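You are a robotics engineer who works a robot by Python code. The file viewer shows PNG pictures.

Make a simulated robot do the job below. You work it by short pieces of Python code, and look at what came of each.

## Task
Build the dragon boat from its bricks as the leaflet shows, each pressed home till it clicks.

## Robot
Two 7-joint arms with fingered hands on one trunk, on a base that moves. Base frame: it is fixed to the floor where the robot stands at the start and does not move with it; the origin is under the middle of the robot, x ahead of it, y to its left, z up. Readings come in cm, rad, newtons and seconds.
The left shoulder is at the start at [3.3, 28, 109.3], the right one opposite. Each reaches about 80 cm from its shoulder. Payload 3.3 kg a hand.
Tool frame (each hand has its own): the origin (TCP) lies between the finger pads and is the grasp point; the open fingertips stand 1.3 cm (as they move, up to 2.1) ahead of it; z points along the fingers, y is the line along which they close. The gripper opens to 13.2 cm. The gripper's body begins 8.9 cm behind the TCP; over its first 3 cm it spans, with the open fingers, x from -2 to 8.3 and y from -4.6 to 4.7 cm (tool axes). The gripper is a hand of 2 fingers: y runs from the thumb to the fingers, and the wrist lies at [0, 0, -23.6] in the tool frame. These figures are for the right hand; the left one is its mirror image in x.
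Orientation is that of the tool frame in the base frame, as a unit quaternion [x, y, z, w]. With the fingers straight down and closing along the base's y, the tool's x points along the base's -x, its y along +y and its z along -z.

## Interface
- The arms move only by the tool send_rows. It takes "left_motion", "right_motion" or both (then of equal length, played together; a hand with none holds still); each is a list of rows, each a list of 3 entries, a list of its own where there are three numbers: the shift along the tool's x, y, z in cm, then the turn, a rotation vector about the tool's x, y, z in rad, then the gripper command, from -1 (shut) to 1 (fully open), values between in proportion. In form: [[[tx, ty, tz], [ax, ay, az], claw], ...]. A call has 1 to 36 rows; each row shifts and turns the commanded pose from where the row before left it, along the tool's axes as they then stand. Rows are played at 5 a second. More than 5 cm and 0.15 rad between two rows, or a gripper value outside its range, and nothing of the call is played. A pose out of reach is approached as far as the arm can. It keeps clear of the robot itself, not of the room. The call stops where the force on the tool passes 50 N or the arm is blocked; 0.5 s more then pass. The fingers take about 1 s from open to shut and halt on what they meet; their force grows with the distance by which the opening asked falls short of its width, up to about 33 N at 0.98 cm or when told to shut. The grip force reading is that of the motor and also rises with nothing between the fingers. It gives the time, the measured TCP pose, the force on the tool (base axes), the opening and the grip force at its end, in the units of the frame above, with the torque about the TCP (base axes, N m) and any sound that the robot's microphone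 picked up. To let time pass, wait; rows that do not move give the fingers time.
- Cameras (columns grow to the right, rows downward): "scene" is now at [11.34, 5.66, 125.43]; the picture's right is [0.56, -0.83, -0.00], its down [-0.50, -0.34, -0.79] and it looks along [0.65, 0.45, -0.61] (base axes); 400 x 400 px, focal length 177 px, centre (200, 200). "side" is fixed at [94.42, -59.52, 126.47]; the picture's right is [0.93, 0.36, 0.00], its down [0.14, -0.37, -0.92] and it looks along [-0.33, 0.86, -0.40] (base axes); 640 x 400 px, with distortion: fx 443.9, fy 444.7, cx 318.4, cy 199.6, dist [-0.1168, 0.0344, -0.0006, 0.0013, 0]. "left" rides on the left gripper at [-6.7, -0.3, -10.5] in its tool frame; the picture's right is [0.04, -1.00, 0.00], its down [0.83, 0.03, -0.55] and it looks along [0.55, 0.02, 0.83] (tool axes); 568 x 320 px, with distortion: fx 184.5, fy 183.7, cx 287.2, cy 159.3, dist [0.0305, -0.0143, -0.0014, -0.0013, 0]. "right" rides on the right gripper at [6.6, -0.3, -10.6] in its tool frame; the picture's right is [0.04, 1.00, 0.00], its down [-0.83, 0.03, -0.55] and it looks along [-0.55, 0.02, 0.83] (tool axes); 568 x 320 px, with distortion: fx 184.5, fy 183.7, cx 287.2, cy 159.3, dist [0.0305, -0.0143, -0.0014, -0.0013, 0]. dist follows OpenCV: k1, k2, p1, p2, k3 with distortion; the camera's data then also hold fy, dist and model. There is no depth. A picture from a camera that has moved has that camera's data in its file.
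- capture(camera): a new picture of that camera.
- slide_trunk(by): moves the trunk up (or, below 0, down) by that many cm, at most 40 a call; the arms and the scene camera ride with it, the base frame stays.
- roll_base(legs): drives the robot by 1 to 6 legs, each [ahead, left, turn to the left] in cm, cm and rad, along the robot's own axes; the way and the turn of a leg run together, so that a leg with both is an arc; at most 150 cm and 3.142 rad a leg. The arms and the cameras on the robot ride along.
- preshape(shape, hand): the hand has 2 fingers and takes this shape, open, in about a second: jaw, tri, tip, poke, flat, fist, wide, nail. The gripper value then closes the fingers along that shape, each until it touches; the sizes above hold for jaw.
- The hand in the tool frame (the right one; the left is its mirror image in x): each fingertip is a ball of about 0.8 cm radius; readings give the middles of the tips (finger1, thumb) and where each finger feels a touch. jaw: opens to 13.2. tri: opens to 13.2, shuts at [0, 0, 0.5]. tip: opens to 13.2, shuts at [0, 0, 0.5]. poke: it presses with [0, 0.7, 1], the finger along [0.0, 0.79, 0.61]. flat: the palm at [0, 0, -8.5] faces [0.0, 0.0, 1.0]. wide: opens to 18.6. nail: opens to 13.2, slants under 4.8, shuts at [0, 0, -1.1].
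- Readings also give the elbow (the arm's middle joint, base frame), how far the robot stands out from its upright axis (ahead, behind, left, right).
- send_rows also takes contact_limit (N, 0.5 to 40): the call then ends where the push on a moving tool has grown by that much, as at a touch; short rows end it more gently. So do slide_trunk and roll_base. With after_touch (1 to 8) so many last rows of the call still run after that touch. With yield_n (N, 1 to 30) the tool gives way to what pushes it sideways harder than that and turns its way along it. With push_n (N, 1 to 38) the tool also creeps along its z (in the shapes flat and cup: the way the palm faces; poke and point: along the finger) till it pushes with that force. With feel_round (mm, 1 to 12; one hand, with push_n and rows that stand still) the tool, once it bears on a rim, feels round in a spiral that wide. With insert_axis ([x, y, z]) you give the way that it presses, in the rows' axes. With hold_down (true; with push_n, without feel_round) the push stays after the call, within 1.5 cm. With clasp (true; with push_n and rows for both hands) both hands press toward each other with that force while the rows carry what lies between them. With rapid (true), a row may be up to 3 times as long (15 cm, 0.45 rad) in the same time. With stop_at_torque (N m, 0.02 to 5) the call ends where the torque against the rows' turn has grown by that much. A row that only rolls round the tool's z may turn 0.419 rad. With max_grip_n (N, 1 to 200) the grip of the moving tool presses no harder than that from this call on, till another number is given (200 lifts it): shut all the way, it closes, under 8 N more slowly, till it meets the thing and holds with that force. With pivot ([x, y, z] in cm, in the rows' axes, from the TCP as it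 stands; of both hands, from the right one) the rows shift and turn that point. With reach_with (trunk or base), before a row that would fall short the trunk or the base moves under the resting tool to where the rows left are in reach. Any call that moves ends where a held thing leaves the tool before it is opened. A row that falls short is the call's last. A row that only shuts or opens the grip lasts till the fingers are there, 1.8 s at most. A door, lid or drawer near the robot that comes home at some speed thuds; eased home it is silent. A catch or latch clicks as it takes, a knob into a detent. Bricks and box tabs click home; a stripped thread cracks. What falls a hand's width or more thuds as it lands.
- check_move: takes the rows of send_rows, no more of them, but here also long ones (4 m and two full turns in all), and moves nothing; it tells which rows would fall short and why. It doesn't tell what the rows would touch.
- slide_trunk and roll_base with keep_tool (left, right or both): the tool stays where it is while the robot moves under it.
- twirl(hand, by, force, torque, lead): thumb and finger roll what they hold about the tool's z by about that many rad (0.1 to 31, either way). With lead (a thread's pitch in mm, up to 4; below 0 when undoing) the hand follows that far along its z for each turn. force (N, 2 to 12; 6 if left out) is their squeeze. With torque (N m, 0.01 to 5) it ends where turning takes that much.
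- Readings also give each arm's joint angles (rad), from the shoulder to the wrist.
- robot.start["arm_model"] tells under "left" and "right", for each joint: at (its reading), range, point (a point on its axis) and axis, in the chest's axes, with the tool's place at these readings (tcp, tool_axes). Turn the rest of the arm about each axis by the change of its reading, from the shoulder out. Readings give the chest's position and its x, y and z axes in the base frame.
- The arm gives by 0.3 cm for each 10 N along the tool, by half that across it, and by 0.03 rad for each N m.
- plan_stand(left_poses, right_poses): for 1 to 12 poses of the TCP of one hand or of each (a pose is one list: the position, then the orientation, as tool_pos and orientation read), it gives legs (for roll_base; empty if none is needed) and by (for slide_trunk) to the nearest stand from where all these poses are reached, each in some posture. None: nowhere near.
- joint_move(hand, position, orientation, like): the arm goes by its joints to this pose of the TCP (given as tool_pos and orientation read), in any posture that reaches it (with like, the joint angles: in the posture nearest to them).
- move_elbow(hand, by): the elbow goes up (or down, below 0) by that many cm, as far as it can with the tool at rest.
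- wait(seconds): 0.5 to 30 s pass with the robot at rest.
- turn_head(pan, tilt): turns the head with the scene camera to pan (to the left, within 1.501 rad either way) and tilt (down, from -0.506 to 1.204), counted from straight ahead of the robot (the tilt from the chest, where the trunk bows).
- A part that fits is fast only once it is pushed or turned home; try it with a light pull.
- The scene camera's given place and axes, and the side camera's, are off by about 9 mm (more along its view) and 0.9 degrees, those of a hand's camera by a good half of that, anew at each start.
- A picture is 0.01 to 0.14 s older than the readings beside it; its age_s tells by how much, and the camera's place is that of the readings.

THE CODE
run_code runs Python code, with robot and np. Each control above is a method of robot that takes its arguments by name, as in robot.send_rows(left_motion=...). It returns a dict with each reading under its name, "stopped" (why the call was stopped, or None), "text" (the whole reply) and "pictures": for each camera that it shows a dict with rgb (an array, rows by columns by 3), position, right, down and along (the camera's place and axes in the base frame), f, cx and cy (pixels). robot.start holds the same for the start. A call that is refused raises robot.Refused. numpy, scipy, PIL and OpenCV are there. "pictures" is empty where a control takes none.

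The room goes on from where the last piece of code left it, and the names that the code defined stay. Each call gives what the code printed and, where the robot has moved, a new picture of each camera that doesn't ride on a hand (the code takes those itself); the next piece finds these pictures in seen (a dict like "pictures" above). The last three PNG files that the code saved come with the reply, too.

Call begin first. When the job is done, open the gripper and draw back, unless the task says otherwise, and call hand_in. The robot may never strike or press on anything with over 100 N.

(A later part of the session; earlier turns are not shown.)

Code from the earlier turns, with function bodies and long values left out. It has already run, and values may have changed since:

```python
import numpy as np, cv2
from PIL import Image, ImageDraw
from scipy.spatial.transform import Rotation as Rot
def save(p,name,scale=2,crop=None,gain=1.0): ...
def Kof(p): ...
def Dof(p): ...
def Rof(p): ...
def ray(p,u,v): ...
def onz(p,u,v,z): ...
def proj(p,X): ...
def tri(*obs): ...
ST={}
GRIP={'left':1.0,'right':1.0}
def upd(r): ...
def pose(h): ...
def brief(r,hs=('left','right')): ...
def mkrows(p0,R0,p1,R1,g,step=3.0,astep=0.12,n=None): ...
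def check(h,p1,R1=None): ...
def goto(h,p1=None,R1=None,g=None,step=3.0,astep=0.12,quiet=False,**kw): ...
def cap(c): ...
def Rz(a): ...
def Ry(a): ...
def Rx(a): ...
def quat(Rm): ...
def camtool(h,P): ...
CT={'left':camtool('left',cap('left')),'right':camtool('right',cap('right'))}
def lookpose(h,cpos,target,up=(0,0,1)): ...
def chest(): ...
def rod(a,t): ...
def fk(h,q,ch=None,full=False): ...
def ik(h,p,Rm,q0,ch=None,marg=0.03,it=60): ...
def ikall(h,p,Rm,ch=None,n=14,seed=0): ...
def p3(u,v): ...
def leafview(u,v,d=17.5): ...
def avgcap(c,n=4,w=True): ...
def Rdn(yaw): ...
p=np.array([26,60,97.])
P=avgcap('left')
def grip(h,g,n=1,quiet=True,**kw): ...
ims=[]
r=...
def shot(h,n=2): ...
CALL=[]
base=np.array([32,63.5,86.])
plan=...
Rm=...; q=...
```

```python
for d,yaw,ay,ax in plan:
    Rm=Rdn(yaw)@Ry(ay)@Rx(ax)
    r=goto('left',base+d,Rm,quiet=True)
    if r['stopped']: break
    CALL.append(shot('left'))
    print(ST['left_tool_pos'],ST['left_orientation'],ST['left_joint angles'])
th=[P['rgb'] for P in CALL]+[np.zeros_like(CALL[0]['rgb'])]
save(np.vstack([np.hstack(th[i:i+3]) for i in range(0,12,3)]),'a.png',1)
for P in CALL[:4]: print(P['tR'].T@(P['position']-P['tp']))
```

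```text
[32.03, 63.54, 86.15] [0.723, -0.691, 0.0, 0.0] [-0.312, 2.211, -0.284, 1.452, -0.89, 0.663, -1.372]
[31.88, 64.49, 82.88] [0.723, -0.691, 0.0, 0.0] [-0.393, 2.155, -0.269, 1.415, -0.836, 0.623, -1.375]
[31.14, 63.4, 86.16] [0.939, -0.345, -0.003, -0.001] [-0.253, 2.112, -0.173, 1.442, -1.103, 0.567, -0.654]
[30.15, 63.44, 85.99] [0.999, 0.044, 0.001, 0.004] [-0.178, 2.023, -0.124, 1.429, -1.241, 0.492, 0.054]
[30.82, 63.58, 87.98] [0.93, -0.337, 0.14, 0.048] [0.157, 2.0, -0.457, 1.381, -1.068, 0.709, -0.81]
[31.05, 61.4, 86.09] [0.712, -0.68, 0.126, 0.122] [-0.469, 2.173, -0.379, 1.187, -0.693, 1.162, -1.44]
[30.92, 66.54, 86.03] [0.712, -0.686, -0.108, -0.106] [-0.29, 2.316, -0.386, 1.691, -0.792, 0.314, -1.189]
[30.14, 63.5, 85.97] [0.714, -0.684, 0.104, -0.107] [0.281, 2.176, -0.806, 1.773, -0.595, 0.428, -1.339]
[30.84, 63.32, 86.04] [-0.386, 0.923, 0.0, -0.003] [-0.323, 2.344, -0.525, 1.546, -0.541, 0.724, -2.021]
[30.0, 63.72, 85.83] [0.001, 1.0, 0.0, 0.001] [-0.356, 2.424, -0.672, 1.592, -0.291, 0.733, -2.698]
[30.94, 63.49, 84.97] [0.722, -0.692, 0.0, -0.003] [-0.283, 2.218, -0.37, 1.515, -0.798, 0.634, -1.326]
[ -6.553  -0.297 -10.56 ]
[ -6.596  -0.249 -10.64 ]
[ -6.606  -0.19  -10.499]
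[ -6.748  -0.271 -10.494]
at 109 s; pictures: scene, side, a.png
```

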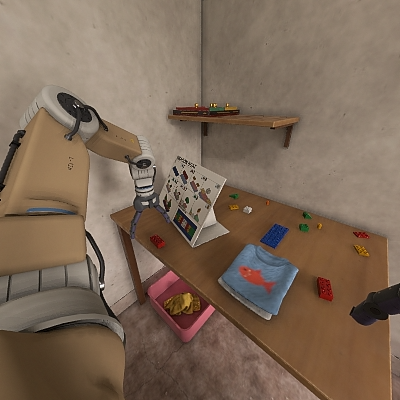

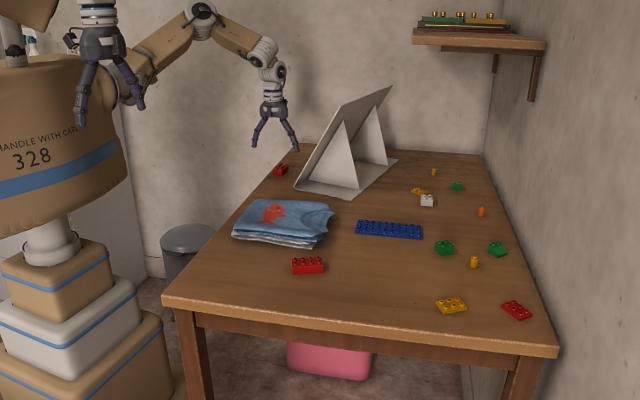

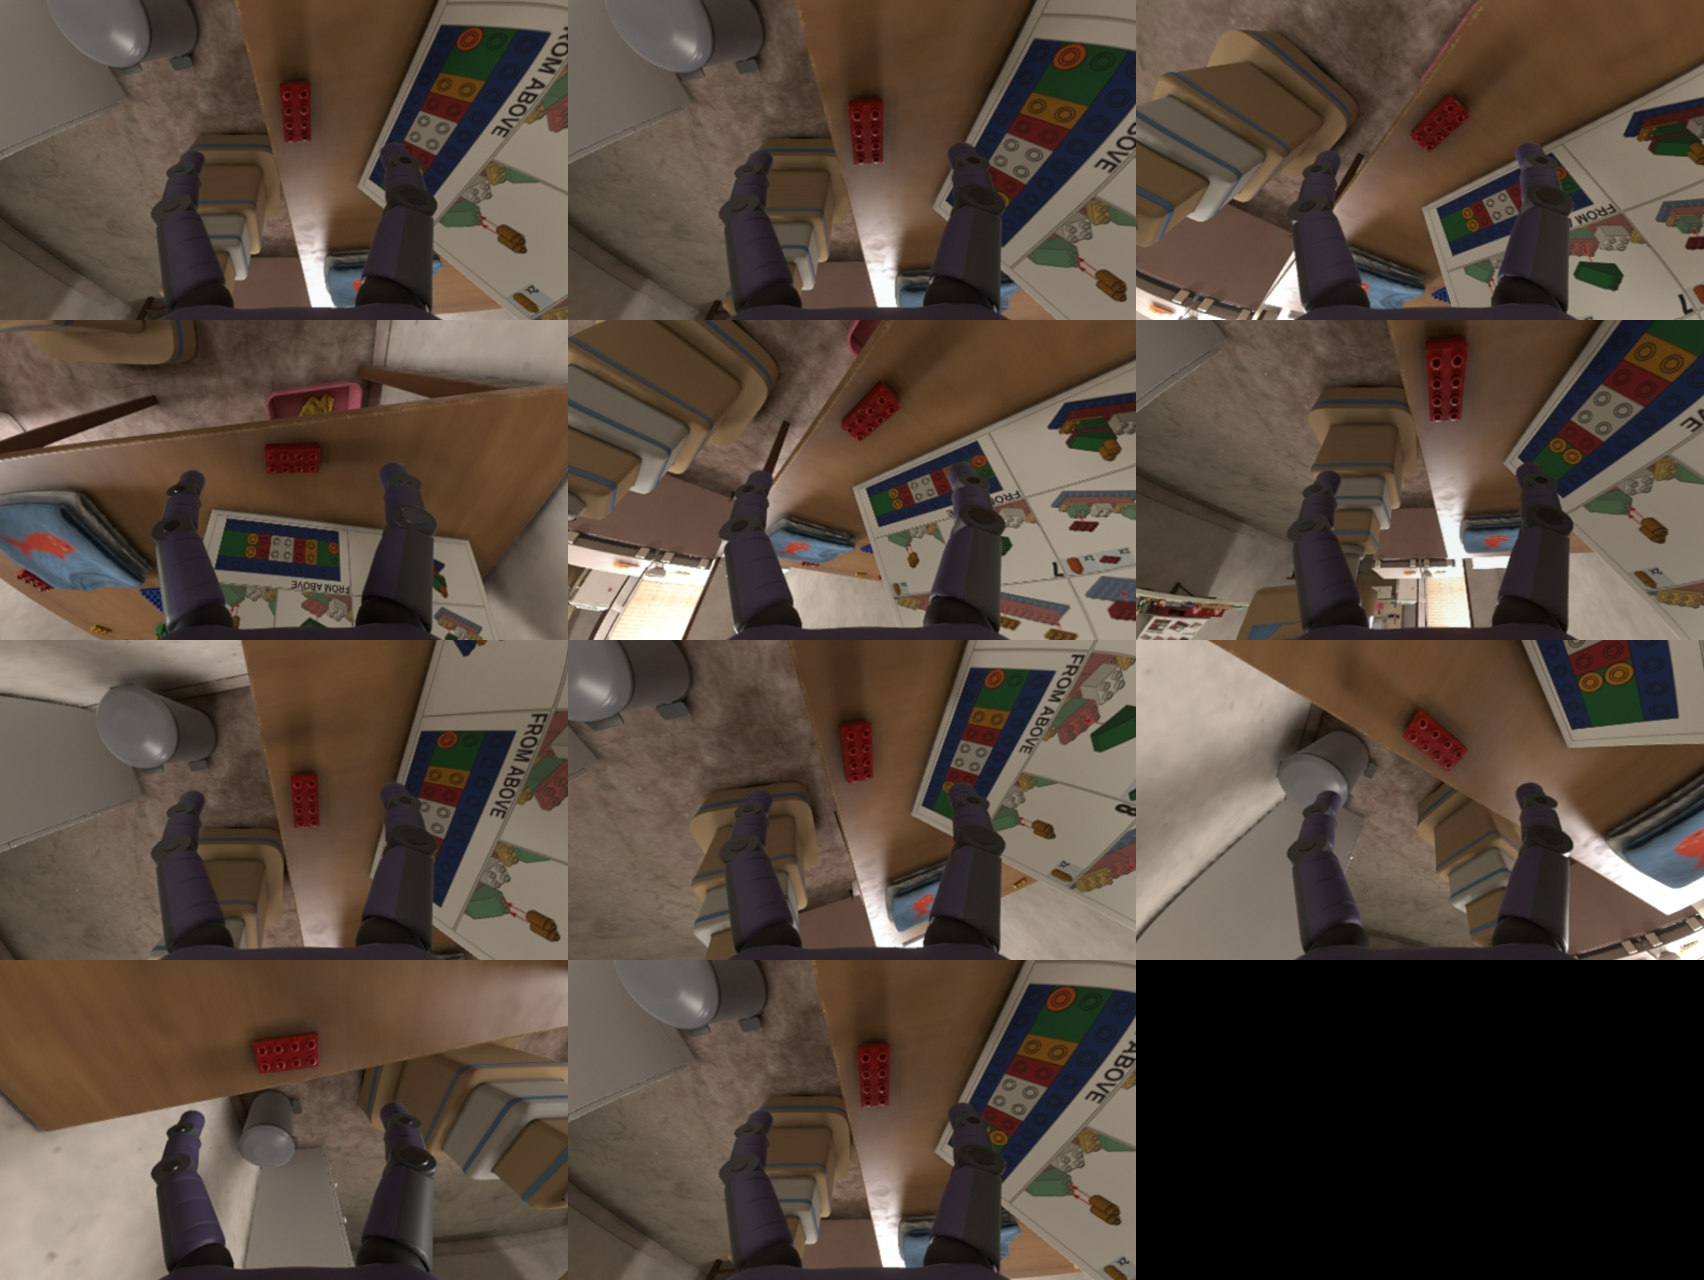

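```python
lib4 = r'''
import scipy.sparse as sp
def fingermask(h):
    m=np.full((320,568),255,np.uint8)
    cv2.fillPoly(m,[np.array([(178,142),(212,142),(212,220),(245,300),(345,300),(372,220),(372,134),(412,134),(445,195),(445,320),(145,320),(145,200)])-np.array([0,0])],255)
    cv2.fillPoly(m,[np.array([(170,135),(212,135),(212,220),(245,300),(245,320),(120,320),(115,195)])],0)
    cv2.fillPoly(m,[np.array([(372,132),(415,132),(462,195),(462,320),(345,320),(372,220)])],0)
    m[296:,120:460]=0
    return m
def undist(P,uv):
    return cv2.undistortPointsIter(np.array(uv,float).reshape(-1,1,2),Kof(P),Dof(P),None,None,(3,30,1e-9)).reshape(-1,2)
def tracks_of(views,h,tol=6):
    sift=cv2.SIFT_create(contrastThreshold=0.012); F=[]
    m=cv2.resize(fingermask(h),None,fx=2,fy=2)
    for P in views:
        g=cv2.resize(cv2.cvtColor(P['rgb'],cv2.COLOR_RGB2GRAY),None,fx=2,fy=2,interpolation=cv2.INTER_CUBIC)
        k,d=sift.detectAndCompute(g,m); uv=np.array([x.pt for x in k])/2-0.25-0.125
        n=undist(P,uv); D=np.c_[n,np.ones(len(n))]@Rof(P).T; D/=np.linalg.norm(D,axis=1)[:,None]
        F.append((uv,d,n,D))
    par={}
    def fd(a):
        while par.setdefault(a,a)!=a: a=par[a]
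        return a
    bf=cv2.BFMatcher()
    for i in range(len(views)):
        for j in range(i+1,len(views)):
            b=views[j]['position']-views[i]['position']
            for a,c in bf.knnMatch(F[i][1],F[j][1],k=2):
                if a.distance<0.72*c.distance:
                    d1,d2=F[i][3][a.queryIdx],F[j][3][a.trainIdx]; n=np.cross(b,d1)
                    if np.linalg.norm(b)<2 or abs(n@d2)/np.linalg.norm(n)*184<tol*2: par[fd((i,a.queryIdx))]=fd((j,a.trainIdx))
    G={}
    for a in list(par): G.setdefault(fd(a),[]).append(a)
    T=[]
    for g in G.values():
        if len(g)>=3 and len(set(a[0] for a in g))==len(g):
            T.append([(i,F[i][2][k]) for i,k in g])
    return T
def handeye(views,T,src='cam',sp_=0.06,sr=0.002):
    N=len(views)
    base=[(np.array(P['position']),Rot.from_matrix(Rof(P)).as_matrix()) for P in views]
    X0=[];TT=[]
    for t in T:
        A=np.zeros((3,3));b=np.zeros(3)
        for i,n in t:
            d=base[i][1]@np.r_[n,1];d/=np.linalg.norm(d);M=np.eye(3)-np.outer(d,d);A+=M;b+=M@base[i][0]
        if np.linalg.eigvalsh(A)[0]<2e-4: continue
        X=np.linalg.solve(A,b); c=[base[i][1].T@(X-base[i][0]) for i,n in t]
        if min(x[2] for x in c)>5 and max(np.linalg.norm(x[:2]/x[2]-n)*184 for x,(i,n) in zip(c,t))<12: X0.append(X);TT.append(t)
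    vi=np.array([i for t in TT for i,n in t]);pi=np.array([k for k,t in enumerate(TT) for _ in t]);ob=np.array([n for t in TT for i,n in t])
    Bp=np.array([b[0] for b in base]);BR=np.array([b[1] for b in base])
    def res(x):
        dt,dr=x[:3],Rot.from_rotvec(x[3:6]).as_matrix(); v=x[6:6+6*N].reshape(N,6); X=x[6+6*N:].reshape(-1,3)
        Rc=BR@dr@Rot.from_rotvec(v[:,3:]).as_matrix(); pc=Bp+BR@dt+v[:,:3]
        c=np.einsum('nji,nj->ni',Rc[vi],X[pi]-pc[vi])
        return np.r_[((c[:,:2]/c[:,2:]-ob)*184/0.4).ravel(),(v/np.array([sp_]*3+[sr]*3)).ravel(),x[:3]/0.6,x[3:6]/0.015]
    x=np.r_[np.zeros(6+6*N),np.ravel(X0)]; M=len(vi)
    J=sp.lil_matrix((2*M+6*N+6,len(x)),dtype=int)
    for k in range(M):
        J[2*k:2*k+2,:6]=1;J[2*k:2*k+2,6+6*vi[k]:12+6*vi[k]]=1;J[2*k:2*k+2,6+6*N+3*pi[k]:9+6*N+3*pi[k]]=1
    for k in range(6*N): J[2*M+k,6+k]=1
    for k in range(6): J[2*M+6*N+k,k]=1
    from scipy.optimize._numdiff import approx_derivative,group_columns
    from scipy.sparse.linalg import spsolve
    J=J.tocsr();gr=group_columns(J)
    for it in range(25):
        r=res(x);Jm=approx_derivative(res,x,method='2-point',abs_step=1e-6,sparsity=(J,gr),f0=r)
        e=np.linalg.norm(r[:2*M].reshape(-1,2),axis=1); c=max(1.5,20*0.6**it); w=np.r_[np.repeat(1/(1+(e/c)**2),2),np.ones(6*N+6)]
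        H=Jm.T@sp.diags(w)@Jm; H=H+sp.diags(1e-6*H.diagonal()+1e-6)
        x=x-spsolve(H.tocsc(),Jm.T@(w*r))
    r=res(x); e=np.linalg.norm(r[:2*M].reshape(-1,2),axis=1)*0.4
    cov=np.linalg.inv(H.toarray())[:6,:6]
    print('tracks',len(TT),'obs',M,'median px',np.median(e),'mount',x[:3],x[3:6],'sd',np.sqrt(np.diag(cov)))
    return x[:6],x[6:6+6*N].reshape(N,6)
'''
open('lib4.py','w').write(lib4); exec(lib4)
import time;t0=time.time()
TL_=tracks_of(CALL,'left'); print(len(TL_),time.time()-t0)
mL,vL=handeye(CALL,TL_); print(vL,time.time()-t0)
print(np.array([P['tR'].T@(P['position']-P['tp']) for P in CALL]))
```

```text
651 6.698993682861328
tracks 575 obs 2402 median px 0.16479428430524196 mount [-0.257 -0.285 -1.001] [ 0.    -0.001 -0.003] sd [0.041 0.073 0.145 0.001 0.002 0.003]
[[-0.021  0.008 -0.044  0.001  0.001 -0.   ]
 [-0.005 -0.031 -0.008  0.001  0.     0.001]
 [-0.03   0.037 -0.013 -0.001 -0.     0.001]
 [ 0.003  0.04   0.077  0.001 -0.001  0.   ]
 [-0.015 -0.069  0.075  0.    -0.001  0.001]
 [-0.01   0.064 -0.021  0.001 -0.     0.001]
 [ 0.012 -0.042  0.117 -0.    -0.    -0.001]
 [ 0.052  0.035 -0.082 -0.001 -0.     0.   ]
 [ 0.034  0.018 -0.047 -0.001 -0.    -0.001]
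 [-0.024  0.005  0.    -0.     0.    -0.001]
 [ 0.003 -0.064 -0.054 -0.001  0.002 -0.   ]] 9.630408763885498
[[ -6.553  -0.297 -10.56 ]
 [ -6.596  -0.249 -10.64 ]
 [ -6.606  -0.19  -10.499]
 [ -6.748  -0.271 -10.494]
 [ -6.653  -0.296 -10.474]
 [ -6.579  -0.238 -10.466]
 [ -6.612  -0.301 -10.387]
 [ -6.559  -0.232 -10.723]
 [ -6.651  -0.255 -10.438]
 [ -6.682  -0.447 -10.647]
 [ -6.646  -0.387 -10.661]]
at 109 s; pictures: none, as the robot has not moved
```

```python
lib5 = r'''
MOUNT={'left':np.zeros(6),'right':np.zeros(6)}
def corr(P,h=None,v=None):
    h=h or P['hand']; m=MOUNT[h]; Q=dict(P); B=Rot.from_matrix(Rof(P)).as_matrix()
    Rc=B@Rot.from_rotvec(m[3:]).as_matrix(); pc=np.array(P['position'])+B@m[:3]
    if v is not None: Rc=Rc@Rot.from_rotvec(v[3:]).as_matrix(); pc=pc+v[:3]
    Q['position']=pc;Q['right'],Q['down'],Q['along']=Rc.T; return Q
def fproj(P,X):
    c=(X-P['position'])@Rof(P); z=np.maximum(c[:,2],0.5); x=c[:,0]/z;y=c[:,1]/z; k1,k2,p1,p2,k3=Dof(P); r2=np.minimum(x*x+y*y,4); s=1+k1*r2+k2*r2*r2
    xd=x*s+2*p1*x*y+p2*(r2+2*x*x); yd=y*s+p1*(r2+2*y*y)+2*p2*x*y
    return np.c_[P['f']*xd+P['cx'],P.get('fy',P['f'])*yd+P['cy']]
G=dict(p=1.6,H=1.92,h=0.64,sr=0.48,sh=0.36,hr=0.28,gap=0.01,lip=0.32)
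# part frame: origin in the middle of the underside, x along the length; slopes fall toward +x
SPEC=dict(blue=(10,4,'plate'),red1=(4,2,'brick'),red2=(4,2,'brick'),yp1=(3,2,'plate'),yp2=(3,2,'plate'),rp=(3,2,'plate'),white=(2,2,'brick'),g1=(2,2,'brick'),g2=(2,2,'slope'),g3=(3,2,'slope'),cone=(1,1,'round'),yc1=(1,1,'round'),yc2=(1,1,'round'))
_an=np.linspace(0,2*np.pi,20,endpoint=False);_circ=np.c_[np.cos(_an),np.sin(_an),0*_an]
def geom(name,g=None):
    g=g or G; nx,ny,kind=SPEC[name]; a=nx*g['p']/2-g['gap'];b=ny*g['p']/2-g['gap'];H=g['h'] if kind=='plate' else g['H']
    faces=[];studs=[]
    if kind=='round':
        faces.append(('hull',np.r_[_circ*a,_circ*a+[0,0,H]],None,1));faces.append(('poly',_circ*a+[0,0,H],np.array([0,0,1.]),0))
    else:
        prof=[(-a,0),(a,0),(a,H),(-a,H)] if kind!='slope' else [(-a,0),(a,0),(a,g['lip']),(-a+g['p'],H),(-a,H)]
        for s,c in((-1,1),(1,2)): faces.append(('poly',np.array([(x,s*b,z) for x,z in prof]),np.array([0,s,0.]),c))
        for i in range(len(prof)):
            (x0,z0),(x1,z1)=prof[i],prof[(i+1)%len(prof)]; n=np.array([z1-z0,0,-(x1-x0)]);n/=np.linalg.norm(n)
            c=0 if n[2]>0.99 else 3 if n[0]>0.99 else 4 if n[0]<-0.99 else 5
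            faces.append(('poly',np.array([(x0,-b,z0),(x1,-b,z1),(x1,b,z1),(x0,b,z0)]),n,c))
    for i in range(1 if kind=='slope' else nx):
        for j in range(ny): studs.append(((i-(nx-1)/2)*g['p'],(j-(ny-1)/2)*g['p'],H))
    return faces,np.array(studs),H
NC=9
def polys(P,name,t,Rm,g=None):
    g=g or G; faces,studs,H=geom(name,g); cam=Rm.T@(P['position']-t); out=[]
    for k,V,n,c in faces:
        if n is None or n@(cam-V[0])>0: out.append((k,V,c))
    for s in studs[np.argsort(-np.linalg.norm(studs-cam,axis=1))]:
        top=_circ*g['sr']+s+[0,0,g['sh']]
        out.append(('hull',np.r_[_circ*g['sr']+s,top],6))
        if cam[2]>H+g['sh']: out.append(('poly',top,7));out.append(('poly',_circ*g['hr']+s+[0,0,g['sh']],8))
    allv=fproj(P,np.vstack([o[1] for o in out])@Rm.T+t); res=[];i=0
    for k,V,c in out:
        uv=allv[i:i+len(V)];i+=len(V)
        if k=='hull': uv=uv[cv2.convexHull(uv.astype(np.float32),returnPoints=False).ravel()]
        res.append((uv,c))
    return res
SS=6
def labels(P,parts,box,g=None):
    x0,y0,x1,y1=box; im=np.zeros(((y1-y0)*SS,(x1-x0)*SS),np.uint8)
    for k,(name,t,Rm) in enumerate(parts):
        for uv,c in polys(P,name,t,Rm,g):
            q=((uv-[x0,y0]+0.5)*SS-0.5)
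            cv2.fillConvexPoly(im,np.round(q*16).astype(np.int32),int(1+k*NC+c),cv2.LINE_8,4)
    return im
def cover(lab,ids,sig):
    h,w=lab.shape[0]//SS,lab.shape[1]//SS
    idx=(np.arange(h*SS)[:,None]//SS*w+np.arange(w*SS)[None,:]//SS)
    lut=np.zeros(256,int);lut[ids]=np.arange(len(ids))
    A=np.bincount((idx*len(ids)+lut[lab]).ravel(),minlength=h*w*len(ids)).reshape(h,w,len(ids)).astype(np.float32)/SS**2
    return np.dstack([cv2.GaussianBlur(A[...,i:i+4],(0,0),sig) for i in range(0,len(ids),4)]).reshape(h*w,-1)
def feat(rgb,lw=0.6):
    f=rgb.astype(np.float32); return np.dstack([lw*(0.3*f[...,0]+0.59*f[...,1]+0.11*f[...,2]),(f[...,0]-f[...,1])*0.7,(f[...,2]-f[...,1])*0.6])
def fit(views,build,x0,steps,prior=None,iters=10,margin=4,sig=0.9,masks=None,focus=None,pre=0,verbose=False,lw=0.6):
    # build(x,view index)->(parts back to front, sizes or None)
    x=np.array(x0,float);steps=np.array(steps,float);xp=x.copy()
    for it in range(iters):
        Hs=np.zeros((len(x),len(x)));gs=np.zeros(len(x));tot=[]
        extra=pre*max(0,1-it/(iters*0.6)); s=np.hypot(sig,extra)
        for vi,P in enumerate(views):
            parts,g=build(x,vi); foc=list(range(len(parts))) if focus is None else [f%len(parts) for f in focus]
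            uv=np.vstack([u for k in foc for u,c in polys(P,*parts[k],g)]); Hh,Ww=P['rgb'].shape[:2]; mg=int(margin+2*extra)
            box=(max(0,int(uv[:,0].min())-mg-2),max(0,int(uv[:,1].min())-mg-2),min(Ww,int(uv[:,0].max())+mg+3),min(Hh,int(uv[:,1].max())+mg+3))
            if box[2]-box[0]<4 or box[3]-box[1]<4: continue
            lab=labels(P,parts,box,g); ids=np.union1d([0],np.unique(lab)); A=cover(lab,ids,s); hh,ww=box[3]-box[1],box[2]-box[0]
            Y=feat(P['rgb'],lw)
            if extra>0: Y=cv2.GaussianBlur(Y,(0,0),extra)
            Y=Y[box[1]:box[3],box[0]:box[2]].reshape(-1,3)
            fm=np.isin(np.where(ids>0,(ids.astype(int)-1)//NC,-1),foc)
            m=cv2.dilate((A[:,fm].sum(1).reshape(hh,ww)>0.5).astype(np.uint8),cv2.getStructuringElement(cv2.MORPH_ELLIPSE,(2*mg+1,2*mg+1))).ravel()>0
            if masks is not None and masks[vi] is not None: m&=masks[vi][box[1]:box[3],box[0]:box[2]].ravel()>0
            if m.sum()<30: continue
            yy,xx=np.mgrid[:hh,:ww];xx=(xx.ravel()/ww*2-1)[:,None];yy=(yy.ravel()/hh*2-1)[:,None]
            def des(A):
                bg=A[:,:1];fg=A[:,fm].sum(1,keepdims=True)
                return np.hstack([A,bg*xx,bg*yy,bg*xx*yy,bg*xx*xx,bg*yy*yy,fg*xx,fg*yy])[m]
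            D=des(A);Ym=Y[m];w=np.ones(len(D))
            for _ in range(3):
                Hi=np.linalg.inv(D.T@(D*w[:,None])+0.02*np.eye(D.shape[1]));Cc=Hi@(D.T@(Ym*w[:,None]));r=Ym-D@Cc;e=np.linalg.norm(r,axis=1);sc=max(np.median(e),1.0)*2.5;w=1/(1+(e/sc)**2)
            J=[]
            for k in range(len(x)):
                d=np.zeros(len(x));d[k]=steps[k]*(1+extra)
                pa,ga=build(x+d,vi);pb,gb=build(x-d,vi)
                if ga==gb and all(np.array_equal(u[1],v[1]) and np.array_equal(u[2],v[2]) for u,v in zip(pa,pb)): J.append(np.zeros_like(r));continue
                j=(des(cover(labels(P,pa,box,ga),ids,s))-des(cover(labels(P,pb,box,gb),ids,s)))@Cc/(2*d[k])
                J.append(j-D@(Hi@(D.T@(j*w[:,None]))))
            J=np.array(J).reshape(len(x),-1);W=np.repeat(w,3)/(sc/2.5)**2/6
            Hs+=(J*W)@J.T;gs+=(J*W)@r.ravel();tot.append(round(float(np.median(e)),1))
        if prior is not None:
            pr=1/np.array(prior,float)**2;Hs+=np.diag(pr);gs+=pr*(xp-x)
        dx=np.linalg.solve(Hs+1e-9*np.eye(len(x)),gs)*1.3; dx*=min(1,6*(1+extra)/np.abs(dx/steps).max()); x+=dx
        if verbose: print(it,x,tot)
        if extra==0 and np.abs(dx/steps).max()<0.04: break
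    return x,np.sqrt(np.diag(np.linalg.inv(Hs+1e-9*np.eye(len(x))))),tot
def overlay(P,parts,scale=8,margin=14,g=None,gain=1.5,box=None,focus=None,col=(0,255,255)):
    al=[polys(P,*p,g) for p in parts]; uv=np.vstack([u for k,a in enumerate(al) if focus is None or k in [f%len(al) for f in focus] for u,c in a]);Hh,Ww=P['rgb'].shape[:2]
    if box is None: box=(max(0,int(uv[:,0].min())-margin),max(0,int(uv[:,1].min())-margin),min(Ww,int(uv[:,0].max())+margin),min(Hh,int(uv[:,1].max())+margin))
    im=cv2.resize(np.ascontiguousarray(P['rgb'][box[1]:box[3],box[0]:box[2]]),None,fx=scale,fy=scale,interpolation=cv2.INTER_CUBIC)
    im=(255*np.clip(im/255.*gain,0,1)**0.85).astype(np.uint8); ln=np.zeros(im.shape[:2],np.uint8)
    for a in al:
        for u,c in a:
            q=np.round(((u-box[:2]+0.5)*scale-0.5)*16).astype(np.int32)
            if c==8: continue
            cv2.fillConvexPoly(ln,q,0,cv2.LINE_8,4);cv2.polylines(ln,[q],True,255,1,cv2.LINE_AA,4)
    al_=ln[...,None]/255.*0.7
    return (im*(1-al_)+np.array(col)*al_).astype(np.uint8)
def sheet(ims,name,w=1700):
    rows=[[]]
    for i in ims:
        if rows[-1] and sum(a.shape[1]+4 for a in rows[-1])+i.shape[1]>w: rows.append([])
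        rows[-1].append(i)
    Wd=max(sum(a.shape[1]+4 for a in r) for r in rows);out=np.zeros((sum(max(a.shape[0] for a in r)+4 for r in rows),Wd,3),np.uint8);y=0
    for r in rows:
        x=0
        for a in r: out[y:y+a.shape[0],x:x+a.shape[1]]=a;x+=a.shape[1]+4
        y+=max(a.shape[0] for a in r)+4
    Image.fromarray(out).save(name)
'''
open('lib5.py','w').write(lib5); exec(lib5)
MOUNT['left']=mL
VL=[corr(P,v=v) for P,v in zip(CALL,vL)]
t0=time.time()
b=lambda x,vi:([('red2',x[:3],Rz(x[3]))],None)
x,sd,tot=fit(VL,b,[33,63.6,75.3,np.radians(92.5)],[.03,.03,.03,.01],pre=2.5,iters=10,verbose=True); print(x,sd,time.time()-t0)
sheet([overlay(P,b(x,0)[0],scale=6,margin=8) for P in VL],'a.png')
```

```text
0 [32.758 63.756 75.834  1.656] [2.8, 3.3, 1.6, 1.8, 2.0, 3.0, 2.0, 1.6, 2.9, 3.7, 2.4]
1 [32.722 63.809 75.975  1.655] [1.7, 1.8, 1.5, 1.6, 2.0, 1.9, 1.3, 1.4, 1.8, 2.4, 1.6]
2 [32.72  63.804 75.998  1.655] [1.9, 2.0, 1.6, 1.7, 2.1, 2.2, 1.5, 1.6, 2.0, 2.6, 1.8]
3 [32.721 63.792 76.019  1.655] [2.2, 2.3, 1.9, 2.0, 2.4, 2.6, 1.8, 1.9, 2.3, 3.0, 2.1]
4 [32.72  63.777 76.044  1.655] [2.6, 2.7, 2.2, 2.3, 2.8, 3.0, 2.1, 2.2, 2.7, 3.6, 2.5]
5 [32.72  63.764 76.07   1.655] [3.0, 3.2, 2.6, 2.6, 3.3, 3.4, 2.6, 2.6, 3.1, 4.1, 3.0]
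6 [32.719 63.76  76.087  1.654] [3.1, 3.3, 2.8, 2.7, 3.4, 3.5, 2.8, 2.7, 3.2, 4.1, 3.1]
7 [32.719 63.757 76.087  1.654] [3.1, 3.3, 2.8, 2.7, 3.4, 3.5, 2.8, 2.7, 3.2, 4.1, 3.1]
8 [32.719 63.758 76.091  1.655] [3.1, 3.3, 2.8, 2.7, 3.4, 3.5, 2.8, 2.7, 3.2, 4.1, 3.1]
9 [32.718 63.758 76.091  1.654] [3.1, 3.3, 2.8, 2.7, 3.4, 3.5, 2.8, 2.7, 3.3, 4.1, 3.1]
[32.718 63.758 76.091  1.654] [0.002 0.002 0.005 0.001] 5.6657562255859375
at 109 s; pictures: a.png
```

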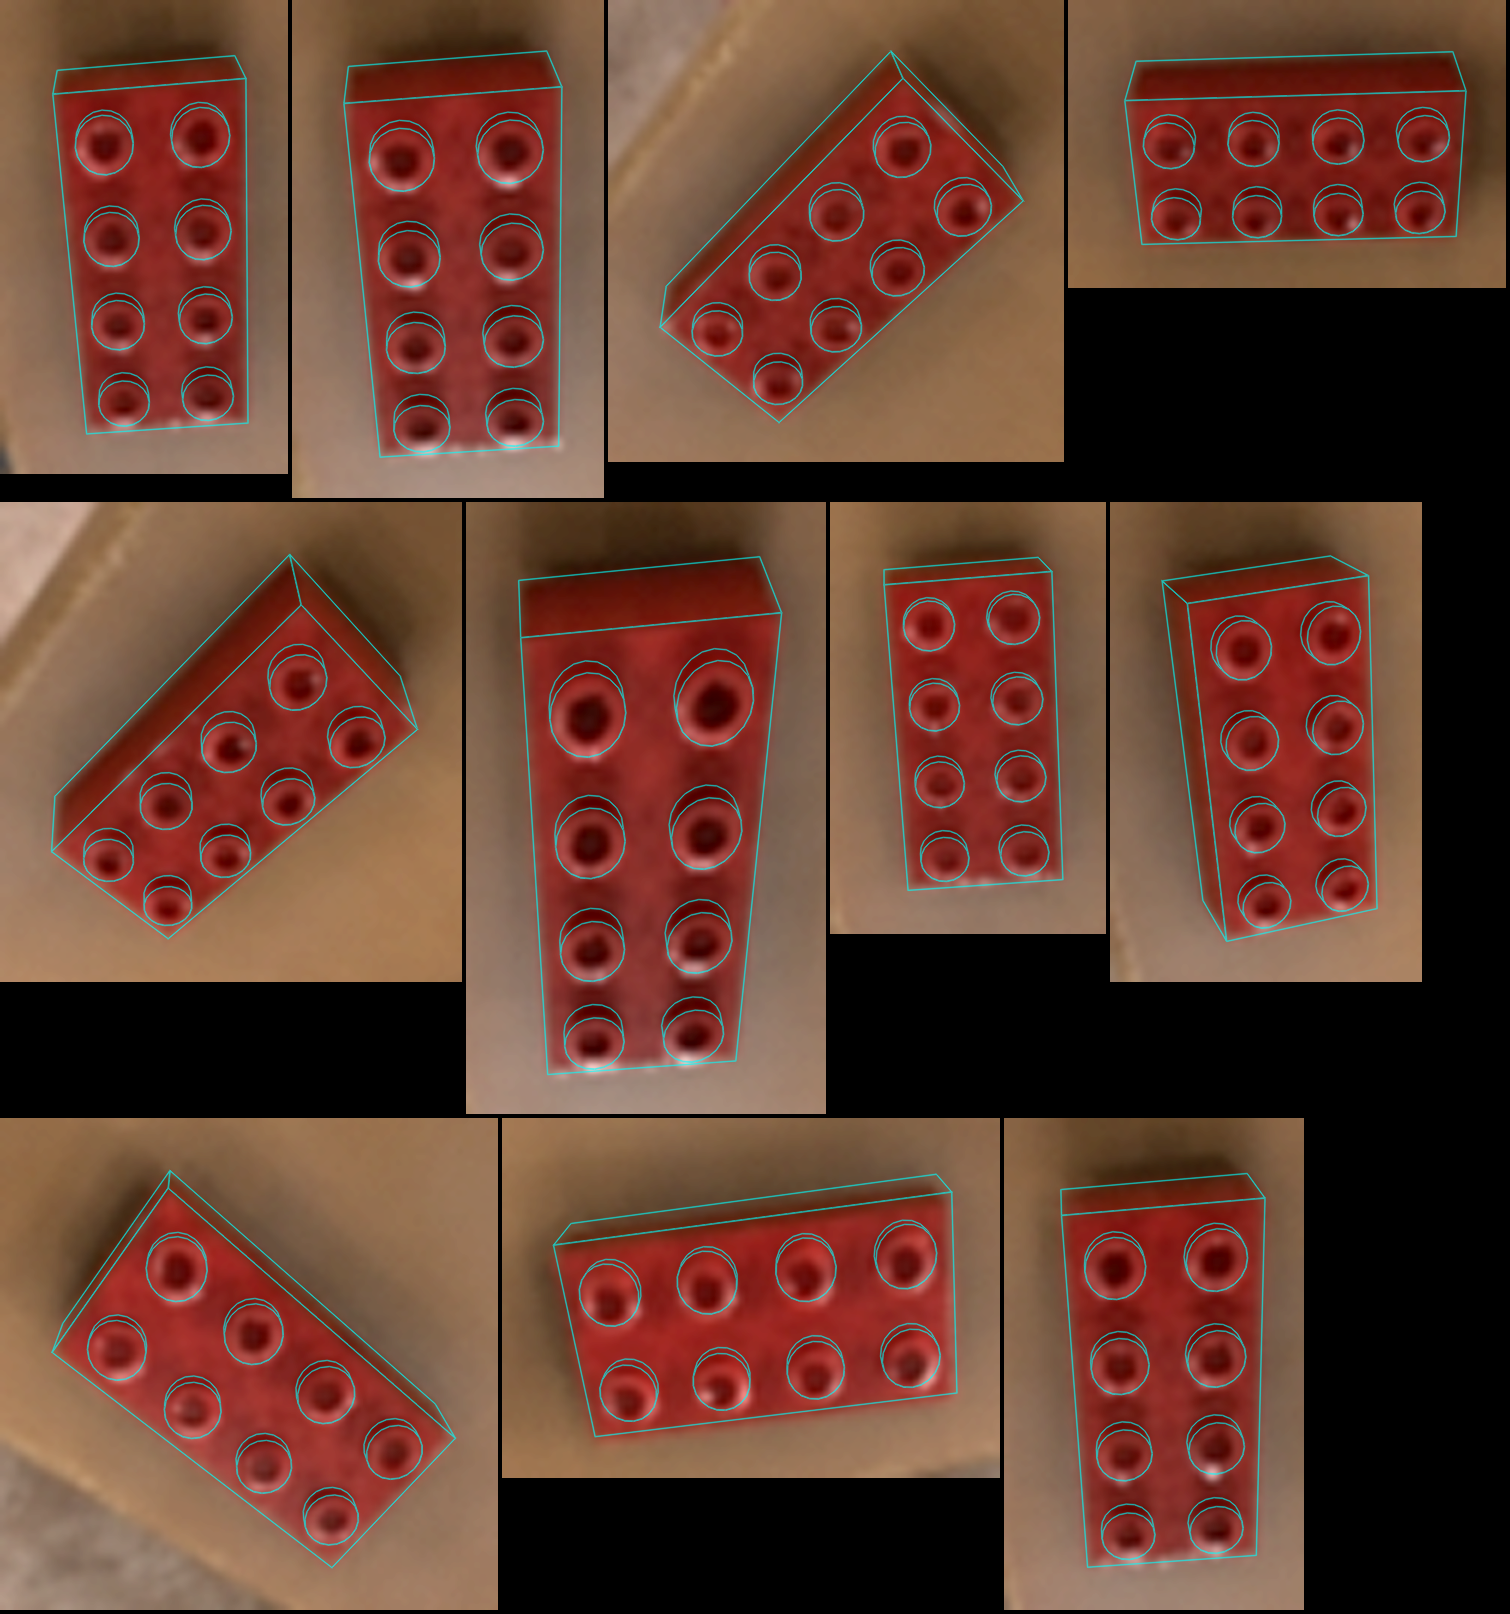

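```python
def b2(x,vi):
    g=dict(G);g.update(p=x[4],H=x[5],sr=x[6],sh=x[7],hr=x[8],gap=x[9]);return [('red2',x[:3],Rz(x[3]))],g
for sg in(0.9,1.2):
    x2,sd,tot=fit(VL,b2,list(x)+[1.6,1.92,.48,.36,.28,.01],[.03,.03,.03,.01,.01,.04,.02,.04,.02,.02],iters=10,sig=sg); print(x2,tot)
red2=x.copy()
yaw=np.degrees(x[3])
r=goto('left',[x[0],x[1],81],Rdn(yaw),g=-0.12,step=2)
r=goto('left',[x[0],x[1],78.3],Rdn(yaw),step=1,contact_limit=3)
r=goto('left',[x[0],x[1],76.6],Rdn(yaw),step=0.12,contact_limit=2.5); print(r['text'])
P=shot('left'); print(ST['left_tool_pos'],ST['left_ft_force'],ST['left_fingertips']); save(P,'l.png',4,crop=(180,80,400,260))
```

```text
[32.712 63.794 76.347  1.654  1.59   1.631  0.436  0.515  0.31   0.033] [2.8, 2.8, 2.5, 2.4, 2.9, 3.1, 2.5, 2.6, 3.1, 4.0, 2.8]
[32.713 63.795 76.324  1.654  1.591  1.644  0.437  0.533  0.305  0.027] [2.7, 2.8, 2.5, 2.3, 2.8, 3.0, 2.5, 2.5, 3.0, 3.8, 2.7]
t=110.1 stopped=None
  left p=[32.79, 63.65, 80.89] q=[0.735, -0.678, -0.002, 0.001] F=[-0.4, 0.3, -0.1] T=[-0.02, 0.01, 0.0] w=8.73 gf=0.1
  | left joints allow a turn about the tool's z of: [2.443, -4.538]
t=111.8 stopped=None
  left p=[32.73, 63.87, 78.29] q=[0.738, -0.674, 0.003, 0.002] F=[-0.3, 0.9, -0.2] T=[0.02, 0.01, 0.03] w=5.78 gf=0.1
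  | left joints allow a turn about the tool's z of: [2.443, -4.712]
t=114.7 stopped=stopped in row 12 (left hand): the force on the tool changed by as much as was asked; the commanded pose now lies on the row's line, as far along as the tool got
  left p=[32.66, 63.67, 77.4] q=[0.737, -0.676, 0.001, 0.001] F=[-0.3, 0.0, 0.2] T=[0.01, 0.02, 0.01] w=5.79 gf=0.1
  | left_touch: [[-0.26, 3.78, 1.49], -]
  | left joints allow a turn about the tool's z of: [2.443, -4.538]
  | stopped in row 12 (left hand): the force on the tool changed by as much as was asked; the commanded pose now lies on the row's line, as far along as the tool got
time_s: 114.7
left_tool_pos: [32.66, 63.67, 77.4]
left_orientation: [0.737, -0.676, 0.001, 0.001]
left_ft_force: [-0.3, 0.0, 0.2]
left_wrist_torque: [0.01, 0.02, 0.01]
left_width: 5.79
left_grip_force: 0.1
left_shape: jaw
left_fingertips: [[0.08, 3.68, 0.55], [-0.1, -3.72, 0.34]]
left_touch: [[-0.26, 3.78, 1.49], -]
left_joint angles: [-0.602, 2.122, -0.199, 1.405, -0.675, 0.555, -1.237]
left_elbow: [17.05, 52.63, 119.03]
right_tool_pos: [30.81, -0.58, 109.25]
right_orientation: [-0.003, 1.0, -0.001, -0.001]
right_ft_force: [0.8, 0.4, 0.0]
right_wrist_torque: [0.02, -0.01, -0.02]
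right_width: 13.22
right_grip_force: 0.0
right_shape: jaw
right_fingertips: [[-0.05, 7.38, 0.5], [0.07, -7.43, 0.53]]
right_joint angles: [2.754, -0.229, -1.799, 1.283, -1.473, 1.18, 1.433]
right_elbow: [18.66, -19.32, 133.85]
left joints allow a turn about the tool's z of: [2.443, -4.538]
trunk travel left (down, up): [-37.4, 38.7]
robot x, y, heading: [2.5, -0.4, 0.006]
stands out: [37.8, 28.9, 73.3, 34.0]
chest position: [4.14, -0.19, 109.26]
chest axes: [[0.9977, 0.0039, -0.067], [-0.0041, 1.0, -0.0028], [0.0669, 0.0031, 0.9978]]
head pan, tilt: [0.901, 0.501]
stopped in row 12 (left hand): the force on the tool changed by as much as was asked; the commanded pose now lies on the row's line, as far along as the tool got
[32.66, 63.62, 77.41] [0.0, 0.0, 0.2] [[0.08, 3.68, 0.55], [-0.1, -3.72, 0.34]]
at 115 s; pictures: scene, side, l.png
```

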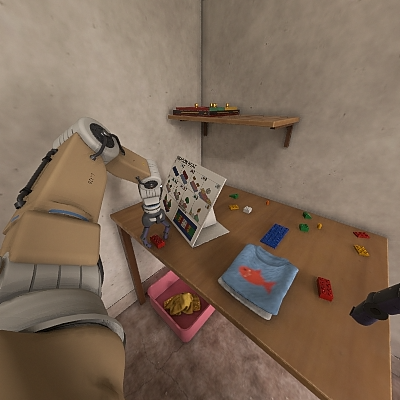

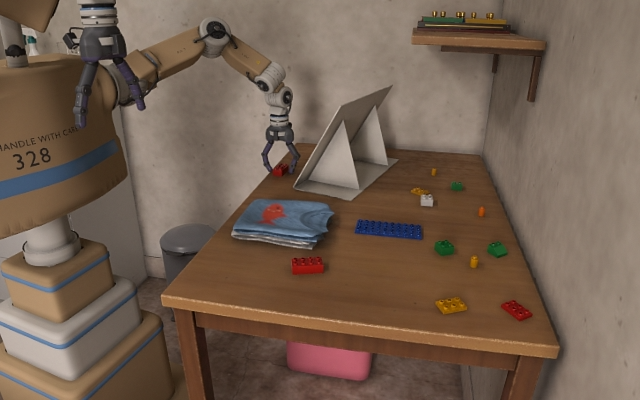

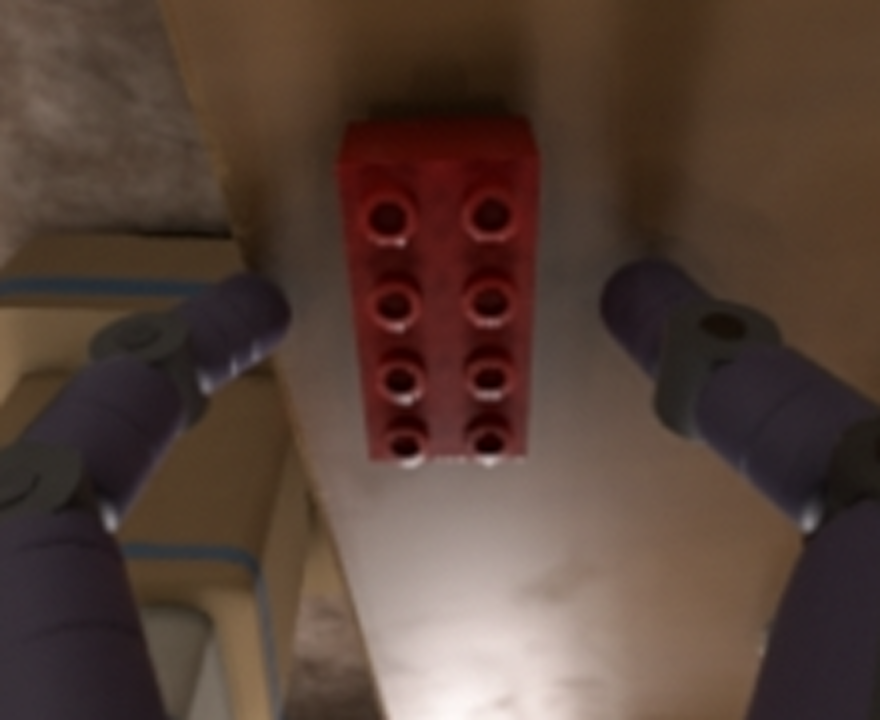

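```python
G.update(sr=0.46,sh=0.45,hr=0.31,gap=0.02); ZT=76.05
r=goto('left',[red2[0],red2[1],ZT+1.95],Rdn(yaw),step=0.5,quiet=True)
r=grip('left',-0.42,2)
r=grip('left',-1,3,quiet=False,max_grip_n=15); print(r['left_fingertips'])
P0=shot('left')
r=goto('left',pose('left')[0]+[0,0,8],step=1); print(r['left_fingertips'])
P1=shot('left')
def inhand(P,name,x0,mask=None,free=(0,1,2,3,4,5),pre=1.0,prior=(.5,.15,.3,.1,.15,.1),Rb=None):
    Q=corr(P); h=P['hand']; tp,tR=toolof(P); Rb=np.diag([1.,-1,-1]) if Rb is None else Rb
    b=lambda x,vi:([(name,tp+tR@x[:3],tR@Rot.from_rotvec(x[3:]).as_matrix()@Rb)],None)
    x,sd,tot=fit([Q],b,x0,[.03,.03,.05,.015,.015,.01],prior=prior,pre=pre,iters=12,masks=[mask])
    return x,sd,overlay(Q,b(x,0)[0],scale=6)
def camnom(h,Ps):
    t=np.mean([P['tR'].T@(P['position']-P['tp']) for P in Ps],0); Rm=Rot.from_matrix([P['tR'].T@Rof(P) for P in Ps]).mean().as_matrix(); return t,Rm
CT['left']=camnom('left',CALL+[P0,P1]); print(CT['left'])
def toolof(P):
    t,Rm=CT[P['hand']]; tR=Rot.from_matrix(Rof(P)@Rm.T).as_matrix(); return np.array(P['position'])-tR@t,tR
ims=[]
for P in(P0,P1):
    x,sd,im=inhand(P,'red2',[0,0,1.95,0,0,0]); print(x,sd); ims.append(im)
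sheet(ims,'a.png')
```

```text
t=118.8 stopped=None
  left p=[32.75, 63.88, 78.01] q=[0.735, -0.678, -0.002, -0.002] F=[0.5, 0.1, -1.0] T=[0.03, 0.04, 0.0] w=2.84 gf=15.2
  | left_mean force: [-0.02, 0.43, 0.13]
  | left_touch: [[-0.02, 1.64, 0.46], [0.0, -1.47, 0.41]]
  | right_mean force: [0.03, -0.16, 0.05]
  | left joints allow a turn about the tool's z of: [2.443, -4.538]
[[-0.03, 2.16, 0.43], [0.01, -2.13, 0.33]]
t=121.4 stopped=None
  left p=[32.88, 63.83, 86.04] q=[0.735, -0.678, -0.001, -0.002] F=[-0.1, 0.0, 0.6] T=[-0.02, 0.01, -0.01] w=2.84 gf=15.2
  | left_touch: [[-0.06, 1.66, 0.54], [-0.03, -1.55, 0.44]]
  | left joints allow a turn about the tool's z of: [2.269, -4.538]
[[-0.03, 2.16, 0.43], [0.01, -2.13, 0.33]]
(array([ -6.628,  -0.284, -10.542]), array([[ 0.041,  0.833,  0.552],
       [-0.999,  0.035,  0.023],
       [-0.   , -0.553,  0.833]]))
[ 0.264  0.039  2.152  0.009  0.015 -0.005] [0.016 0.012 0.019 0.006 0.003 0.002]
[ 0.243  0.036  2.146  0.01   0.007 -0.004] [0.012 0.011 0.016 0.005 0.003 0.002]
at 122 s; pictures: scene, side, a.png
```

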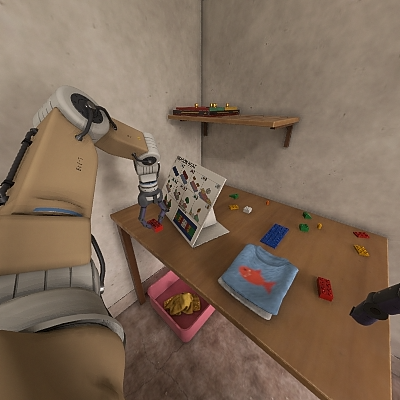

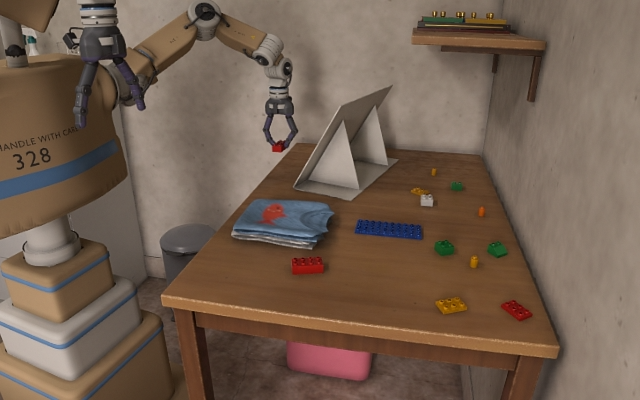

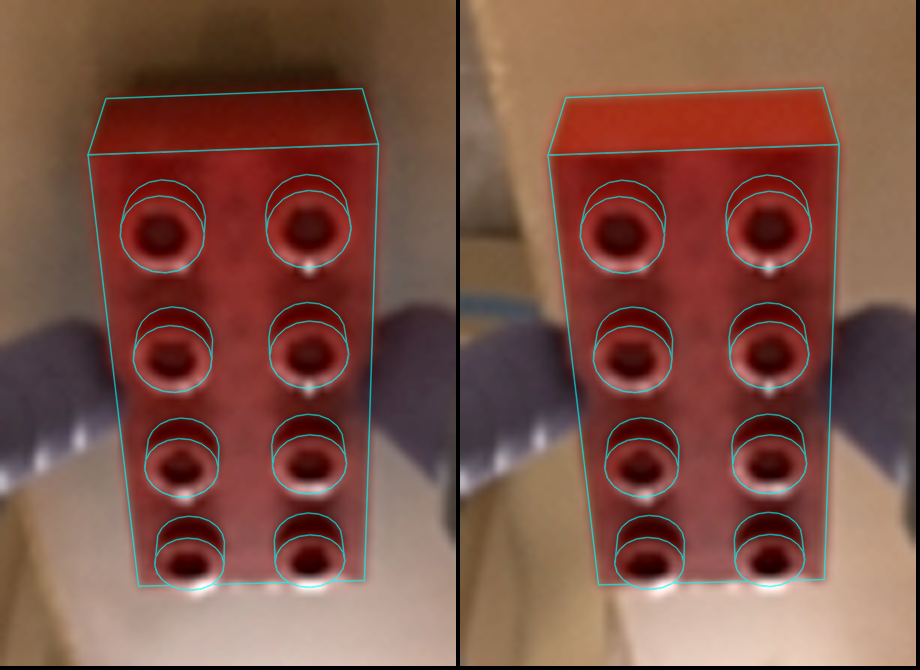

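```python
check('left',[36,40,98],Rdn(110))
r=goto('left',[33,58,98],step=3,quiet=True)
r=goto('left',[40,40,98],Rdn(110),step=3); print(r['left_joint angles'])
r=upd(robot.roll_base(legs=[[-14,0,0]])); print(r['robot x, y, heading'])
TR=[]
def trunk(by,**kw):
    r=upd(robot.slide_trunk(by=by,**kw)); print('trunk',r['stopped'],r['trunk travel left (down, up)'],r['chest position'],r['chest axes'][0],r['stands out'],r['left_tool_pos'],r['right_tool_pos'],r['robot x, y, heading']); TR.append({k:r[k] for k in('trunk travel left (down, up)','chest position','chest axes','robot x, y, heading')}); return r
ims=[]
for by in(15,15,-15,-15,-10):
    trunk(by); ims.append(cap('side')['rgb'][:,:330])
sheet(ims,'a.png')
```

```text
CHECK every row is in reach
left fingertips at the last pose, as now bent (base frame): [[33.9, 39.4, 97.5], [37.8, 40.9, 97.6]]
t=124.9 stopped=stopped in row 5 (left hand): the held thing left the tool; the commanded pose is now the measured one
  left p=[36.47, 48.85, 97.91] q=[0.78, -0.626, -0.002, -0.004] F=[0.6, 0.3, 0.3] T=[-0.01, 0.0, 0.0] w=0.36 gf=0.0
  | left joints allow a turn about the tool's z of: [2.094, -3.84]
  | heard: thud
  | stopped in row 5 (left hand): the held thing left the tool; the commanded pose is now the measured one
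[-0.192, 2.454, 0.124, 1.717, -1.157, 0.784, -0.857]
[-11.56, -0.3, 0.002]
trunk None [-52.3, 23.8] [-10.73, -0.25, 123.92] [0.9998, 0.0038, -0.018] [39.6, 30.1, 58.4, 34.1] [22.61, 48.97, 112.88] [17.01, -0.57, 124.01] [-11.51, -0.3, 0.002]
trunk None [-67.3, 8.8] [-11.1, -0.37, 138.91] [1.0, 0.0039, -0.004] [39.6, 30.1, 58.4, 34.1] [22.63, 48.94, 127.8] [17.03, -0.58, 139.14] [-11.51, -0.3, 0.002]
trunk None [-52.3, 23.8] [-10.72, -0.28, 124.22] [0.9998, 0.0038, -0.0173] [39.5, 30.1, 58.3, 34.1] [22.57, 48.78, 112.87] [17.08, -0.66, 124.25] [-11.51, -0.3, 0.002]
trunk None [-37.3, 38.8] [-9.65, -0.39, 109.25] [0.9978, 0.0037, -0.0667] [39.5, 30.1, 58.3, 34.0] [22.55, 48.8, 97.97] [17.01, -0.66, 109.16] [-11.51, -0.3, 0.002]
trunk None [-27.3, 48.8] [-8.52, -0.36, 99.22] [0.9916, 0.0036, -0.1291] [39.5, 30.1, 58.3, 34.0] [22.68, 48.82, 87.98] [16.82, -0.52, 99.17] [-11.51, -0.3, 0.002]
at 138 s; pictures: scene, side, a.png
```

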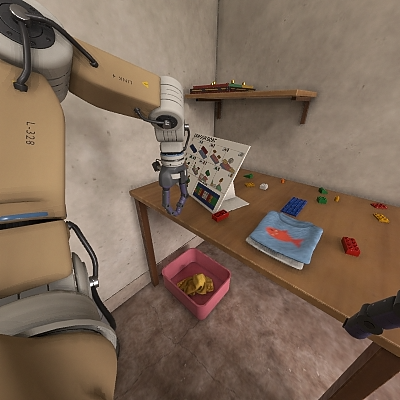

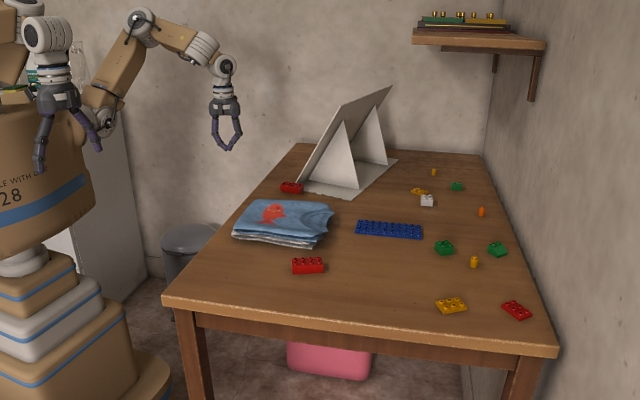

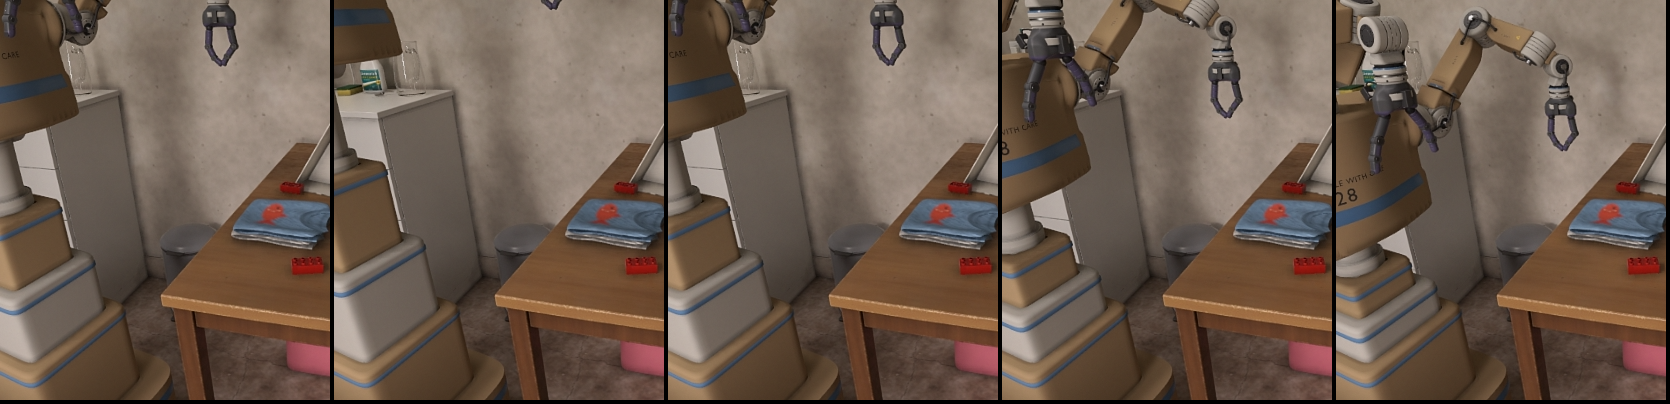

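```python
class Stop(Exception): pass
def go(h,p1=None,R1=None,**kw):
    kw.setdefault('quiet',True)
    r=goto(h,p1,R1,**kw)
    if r['stopped']: raise Stop(r['stopped'])
    if 'heard' in r['text'] or 'short' in r['text']: brief(r,(h,))
    return r
def roll(legs,**kw):
    r=upd(robot.roll_base(legs=legs,**kw)); print('roll',r['robot x, y, heading'],r['stopped'],[l for l in r['text'].split('\n') if 'short' in l or 'heard' in l or 'bump' in l])
    if r['stopped']: raise Stop(r['stopped'])
    return r
trunk(12)
roll([[14,0,0]])
S=cap('side'); e=onz(S,291,188,77); print(e)
go('left',[38,50,88],Rdn(100),g=0.2)
P=shot('left'); save(P,'l.png',2.5)
```

```text
trunk None [-39.3, 36.8] [-10.02, -0.31, 111.18] [0.9983, 0.0037, -0.0577] [39.5, 30.1, 58.3, 34.0] [22.52, 48.9, 99.8] [16.97, -0.61, 111.08] [-11.51, -0.3, 0.002]
roll [2.45, -0.46, 0.005] None []
[43.195 52.238 77.   ]
at 144 s; pictures: scene, side, l.png
```

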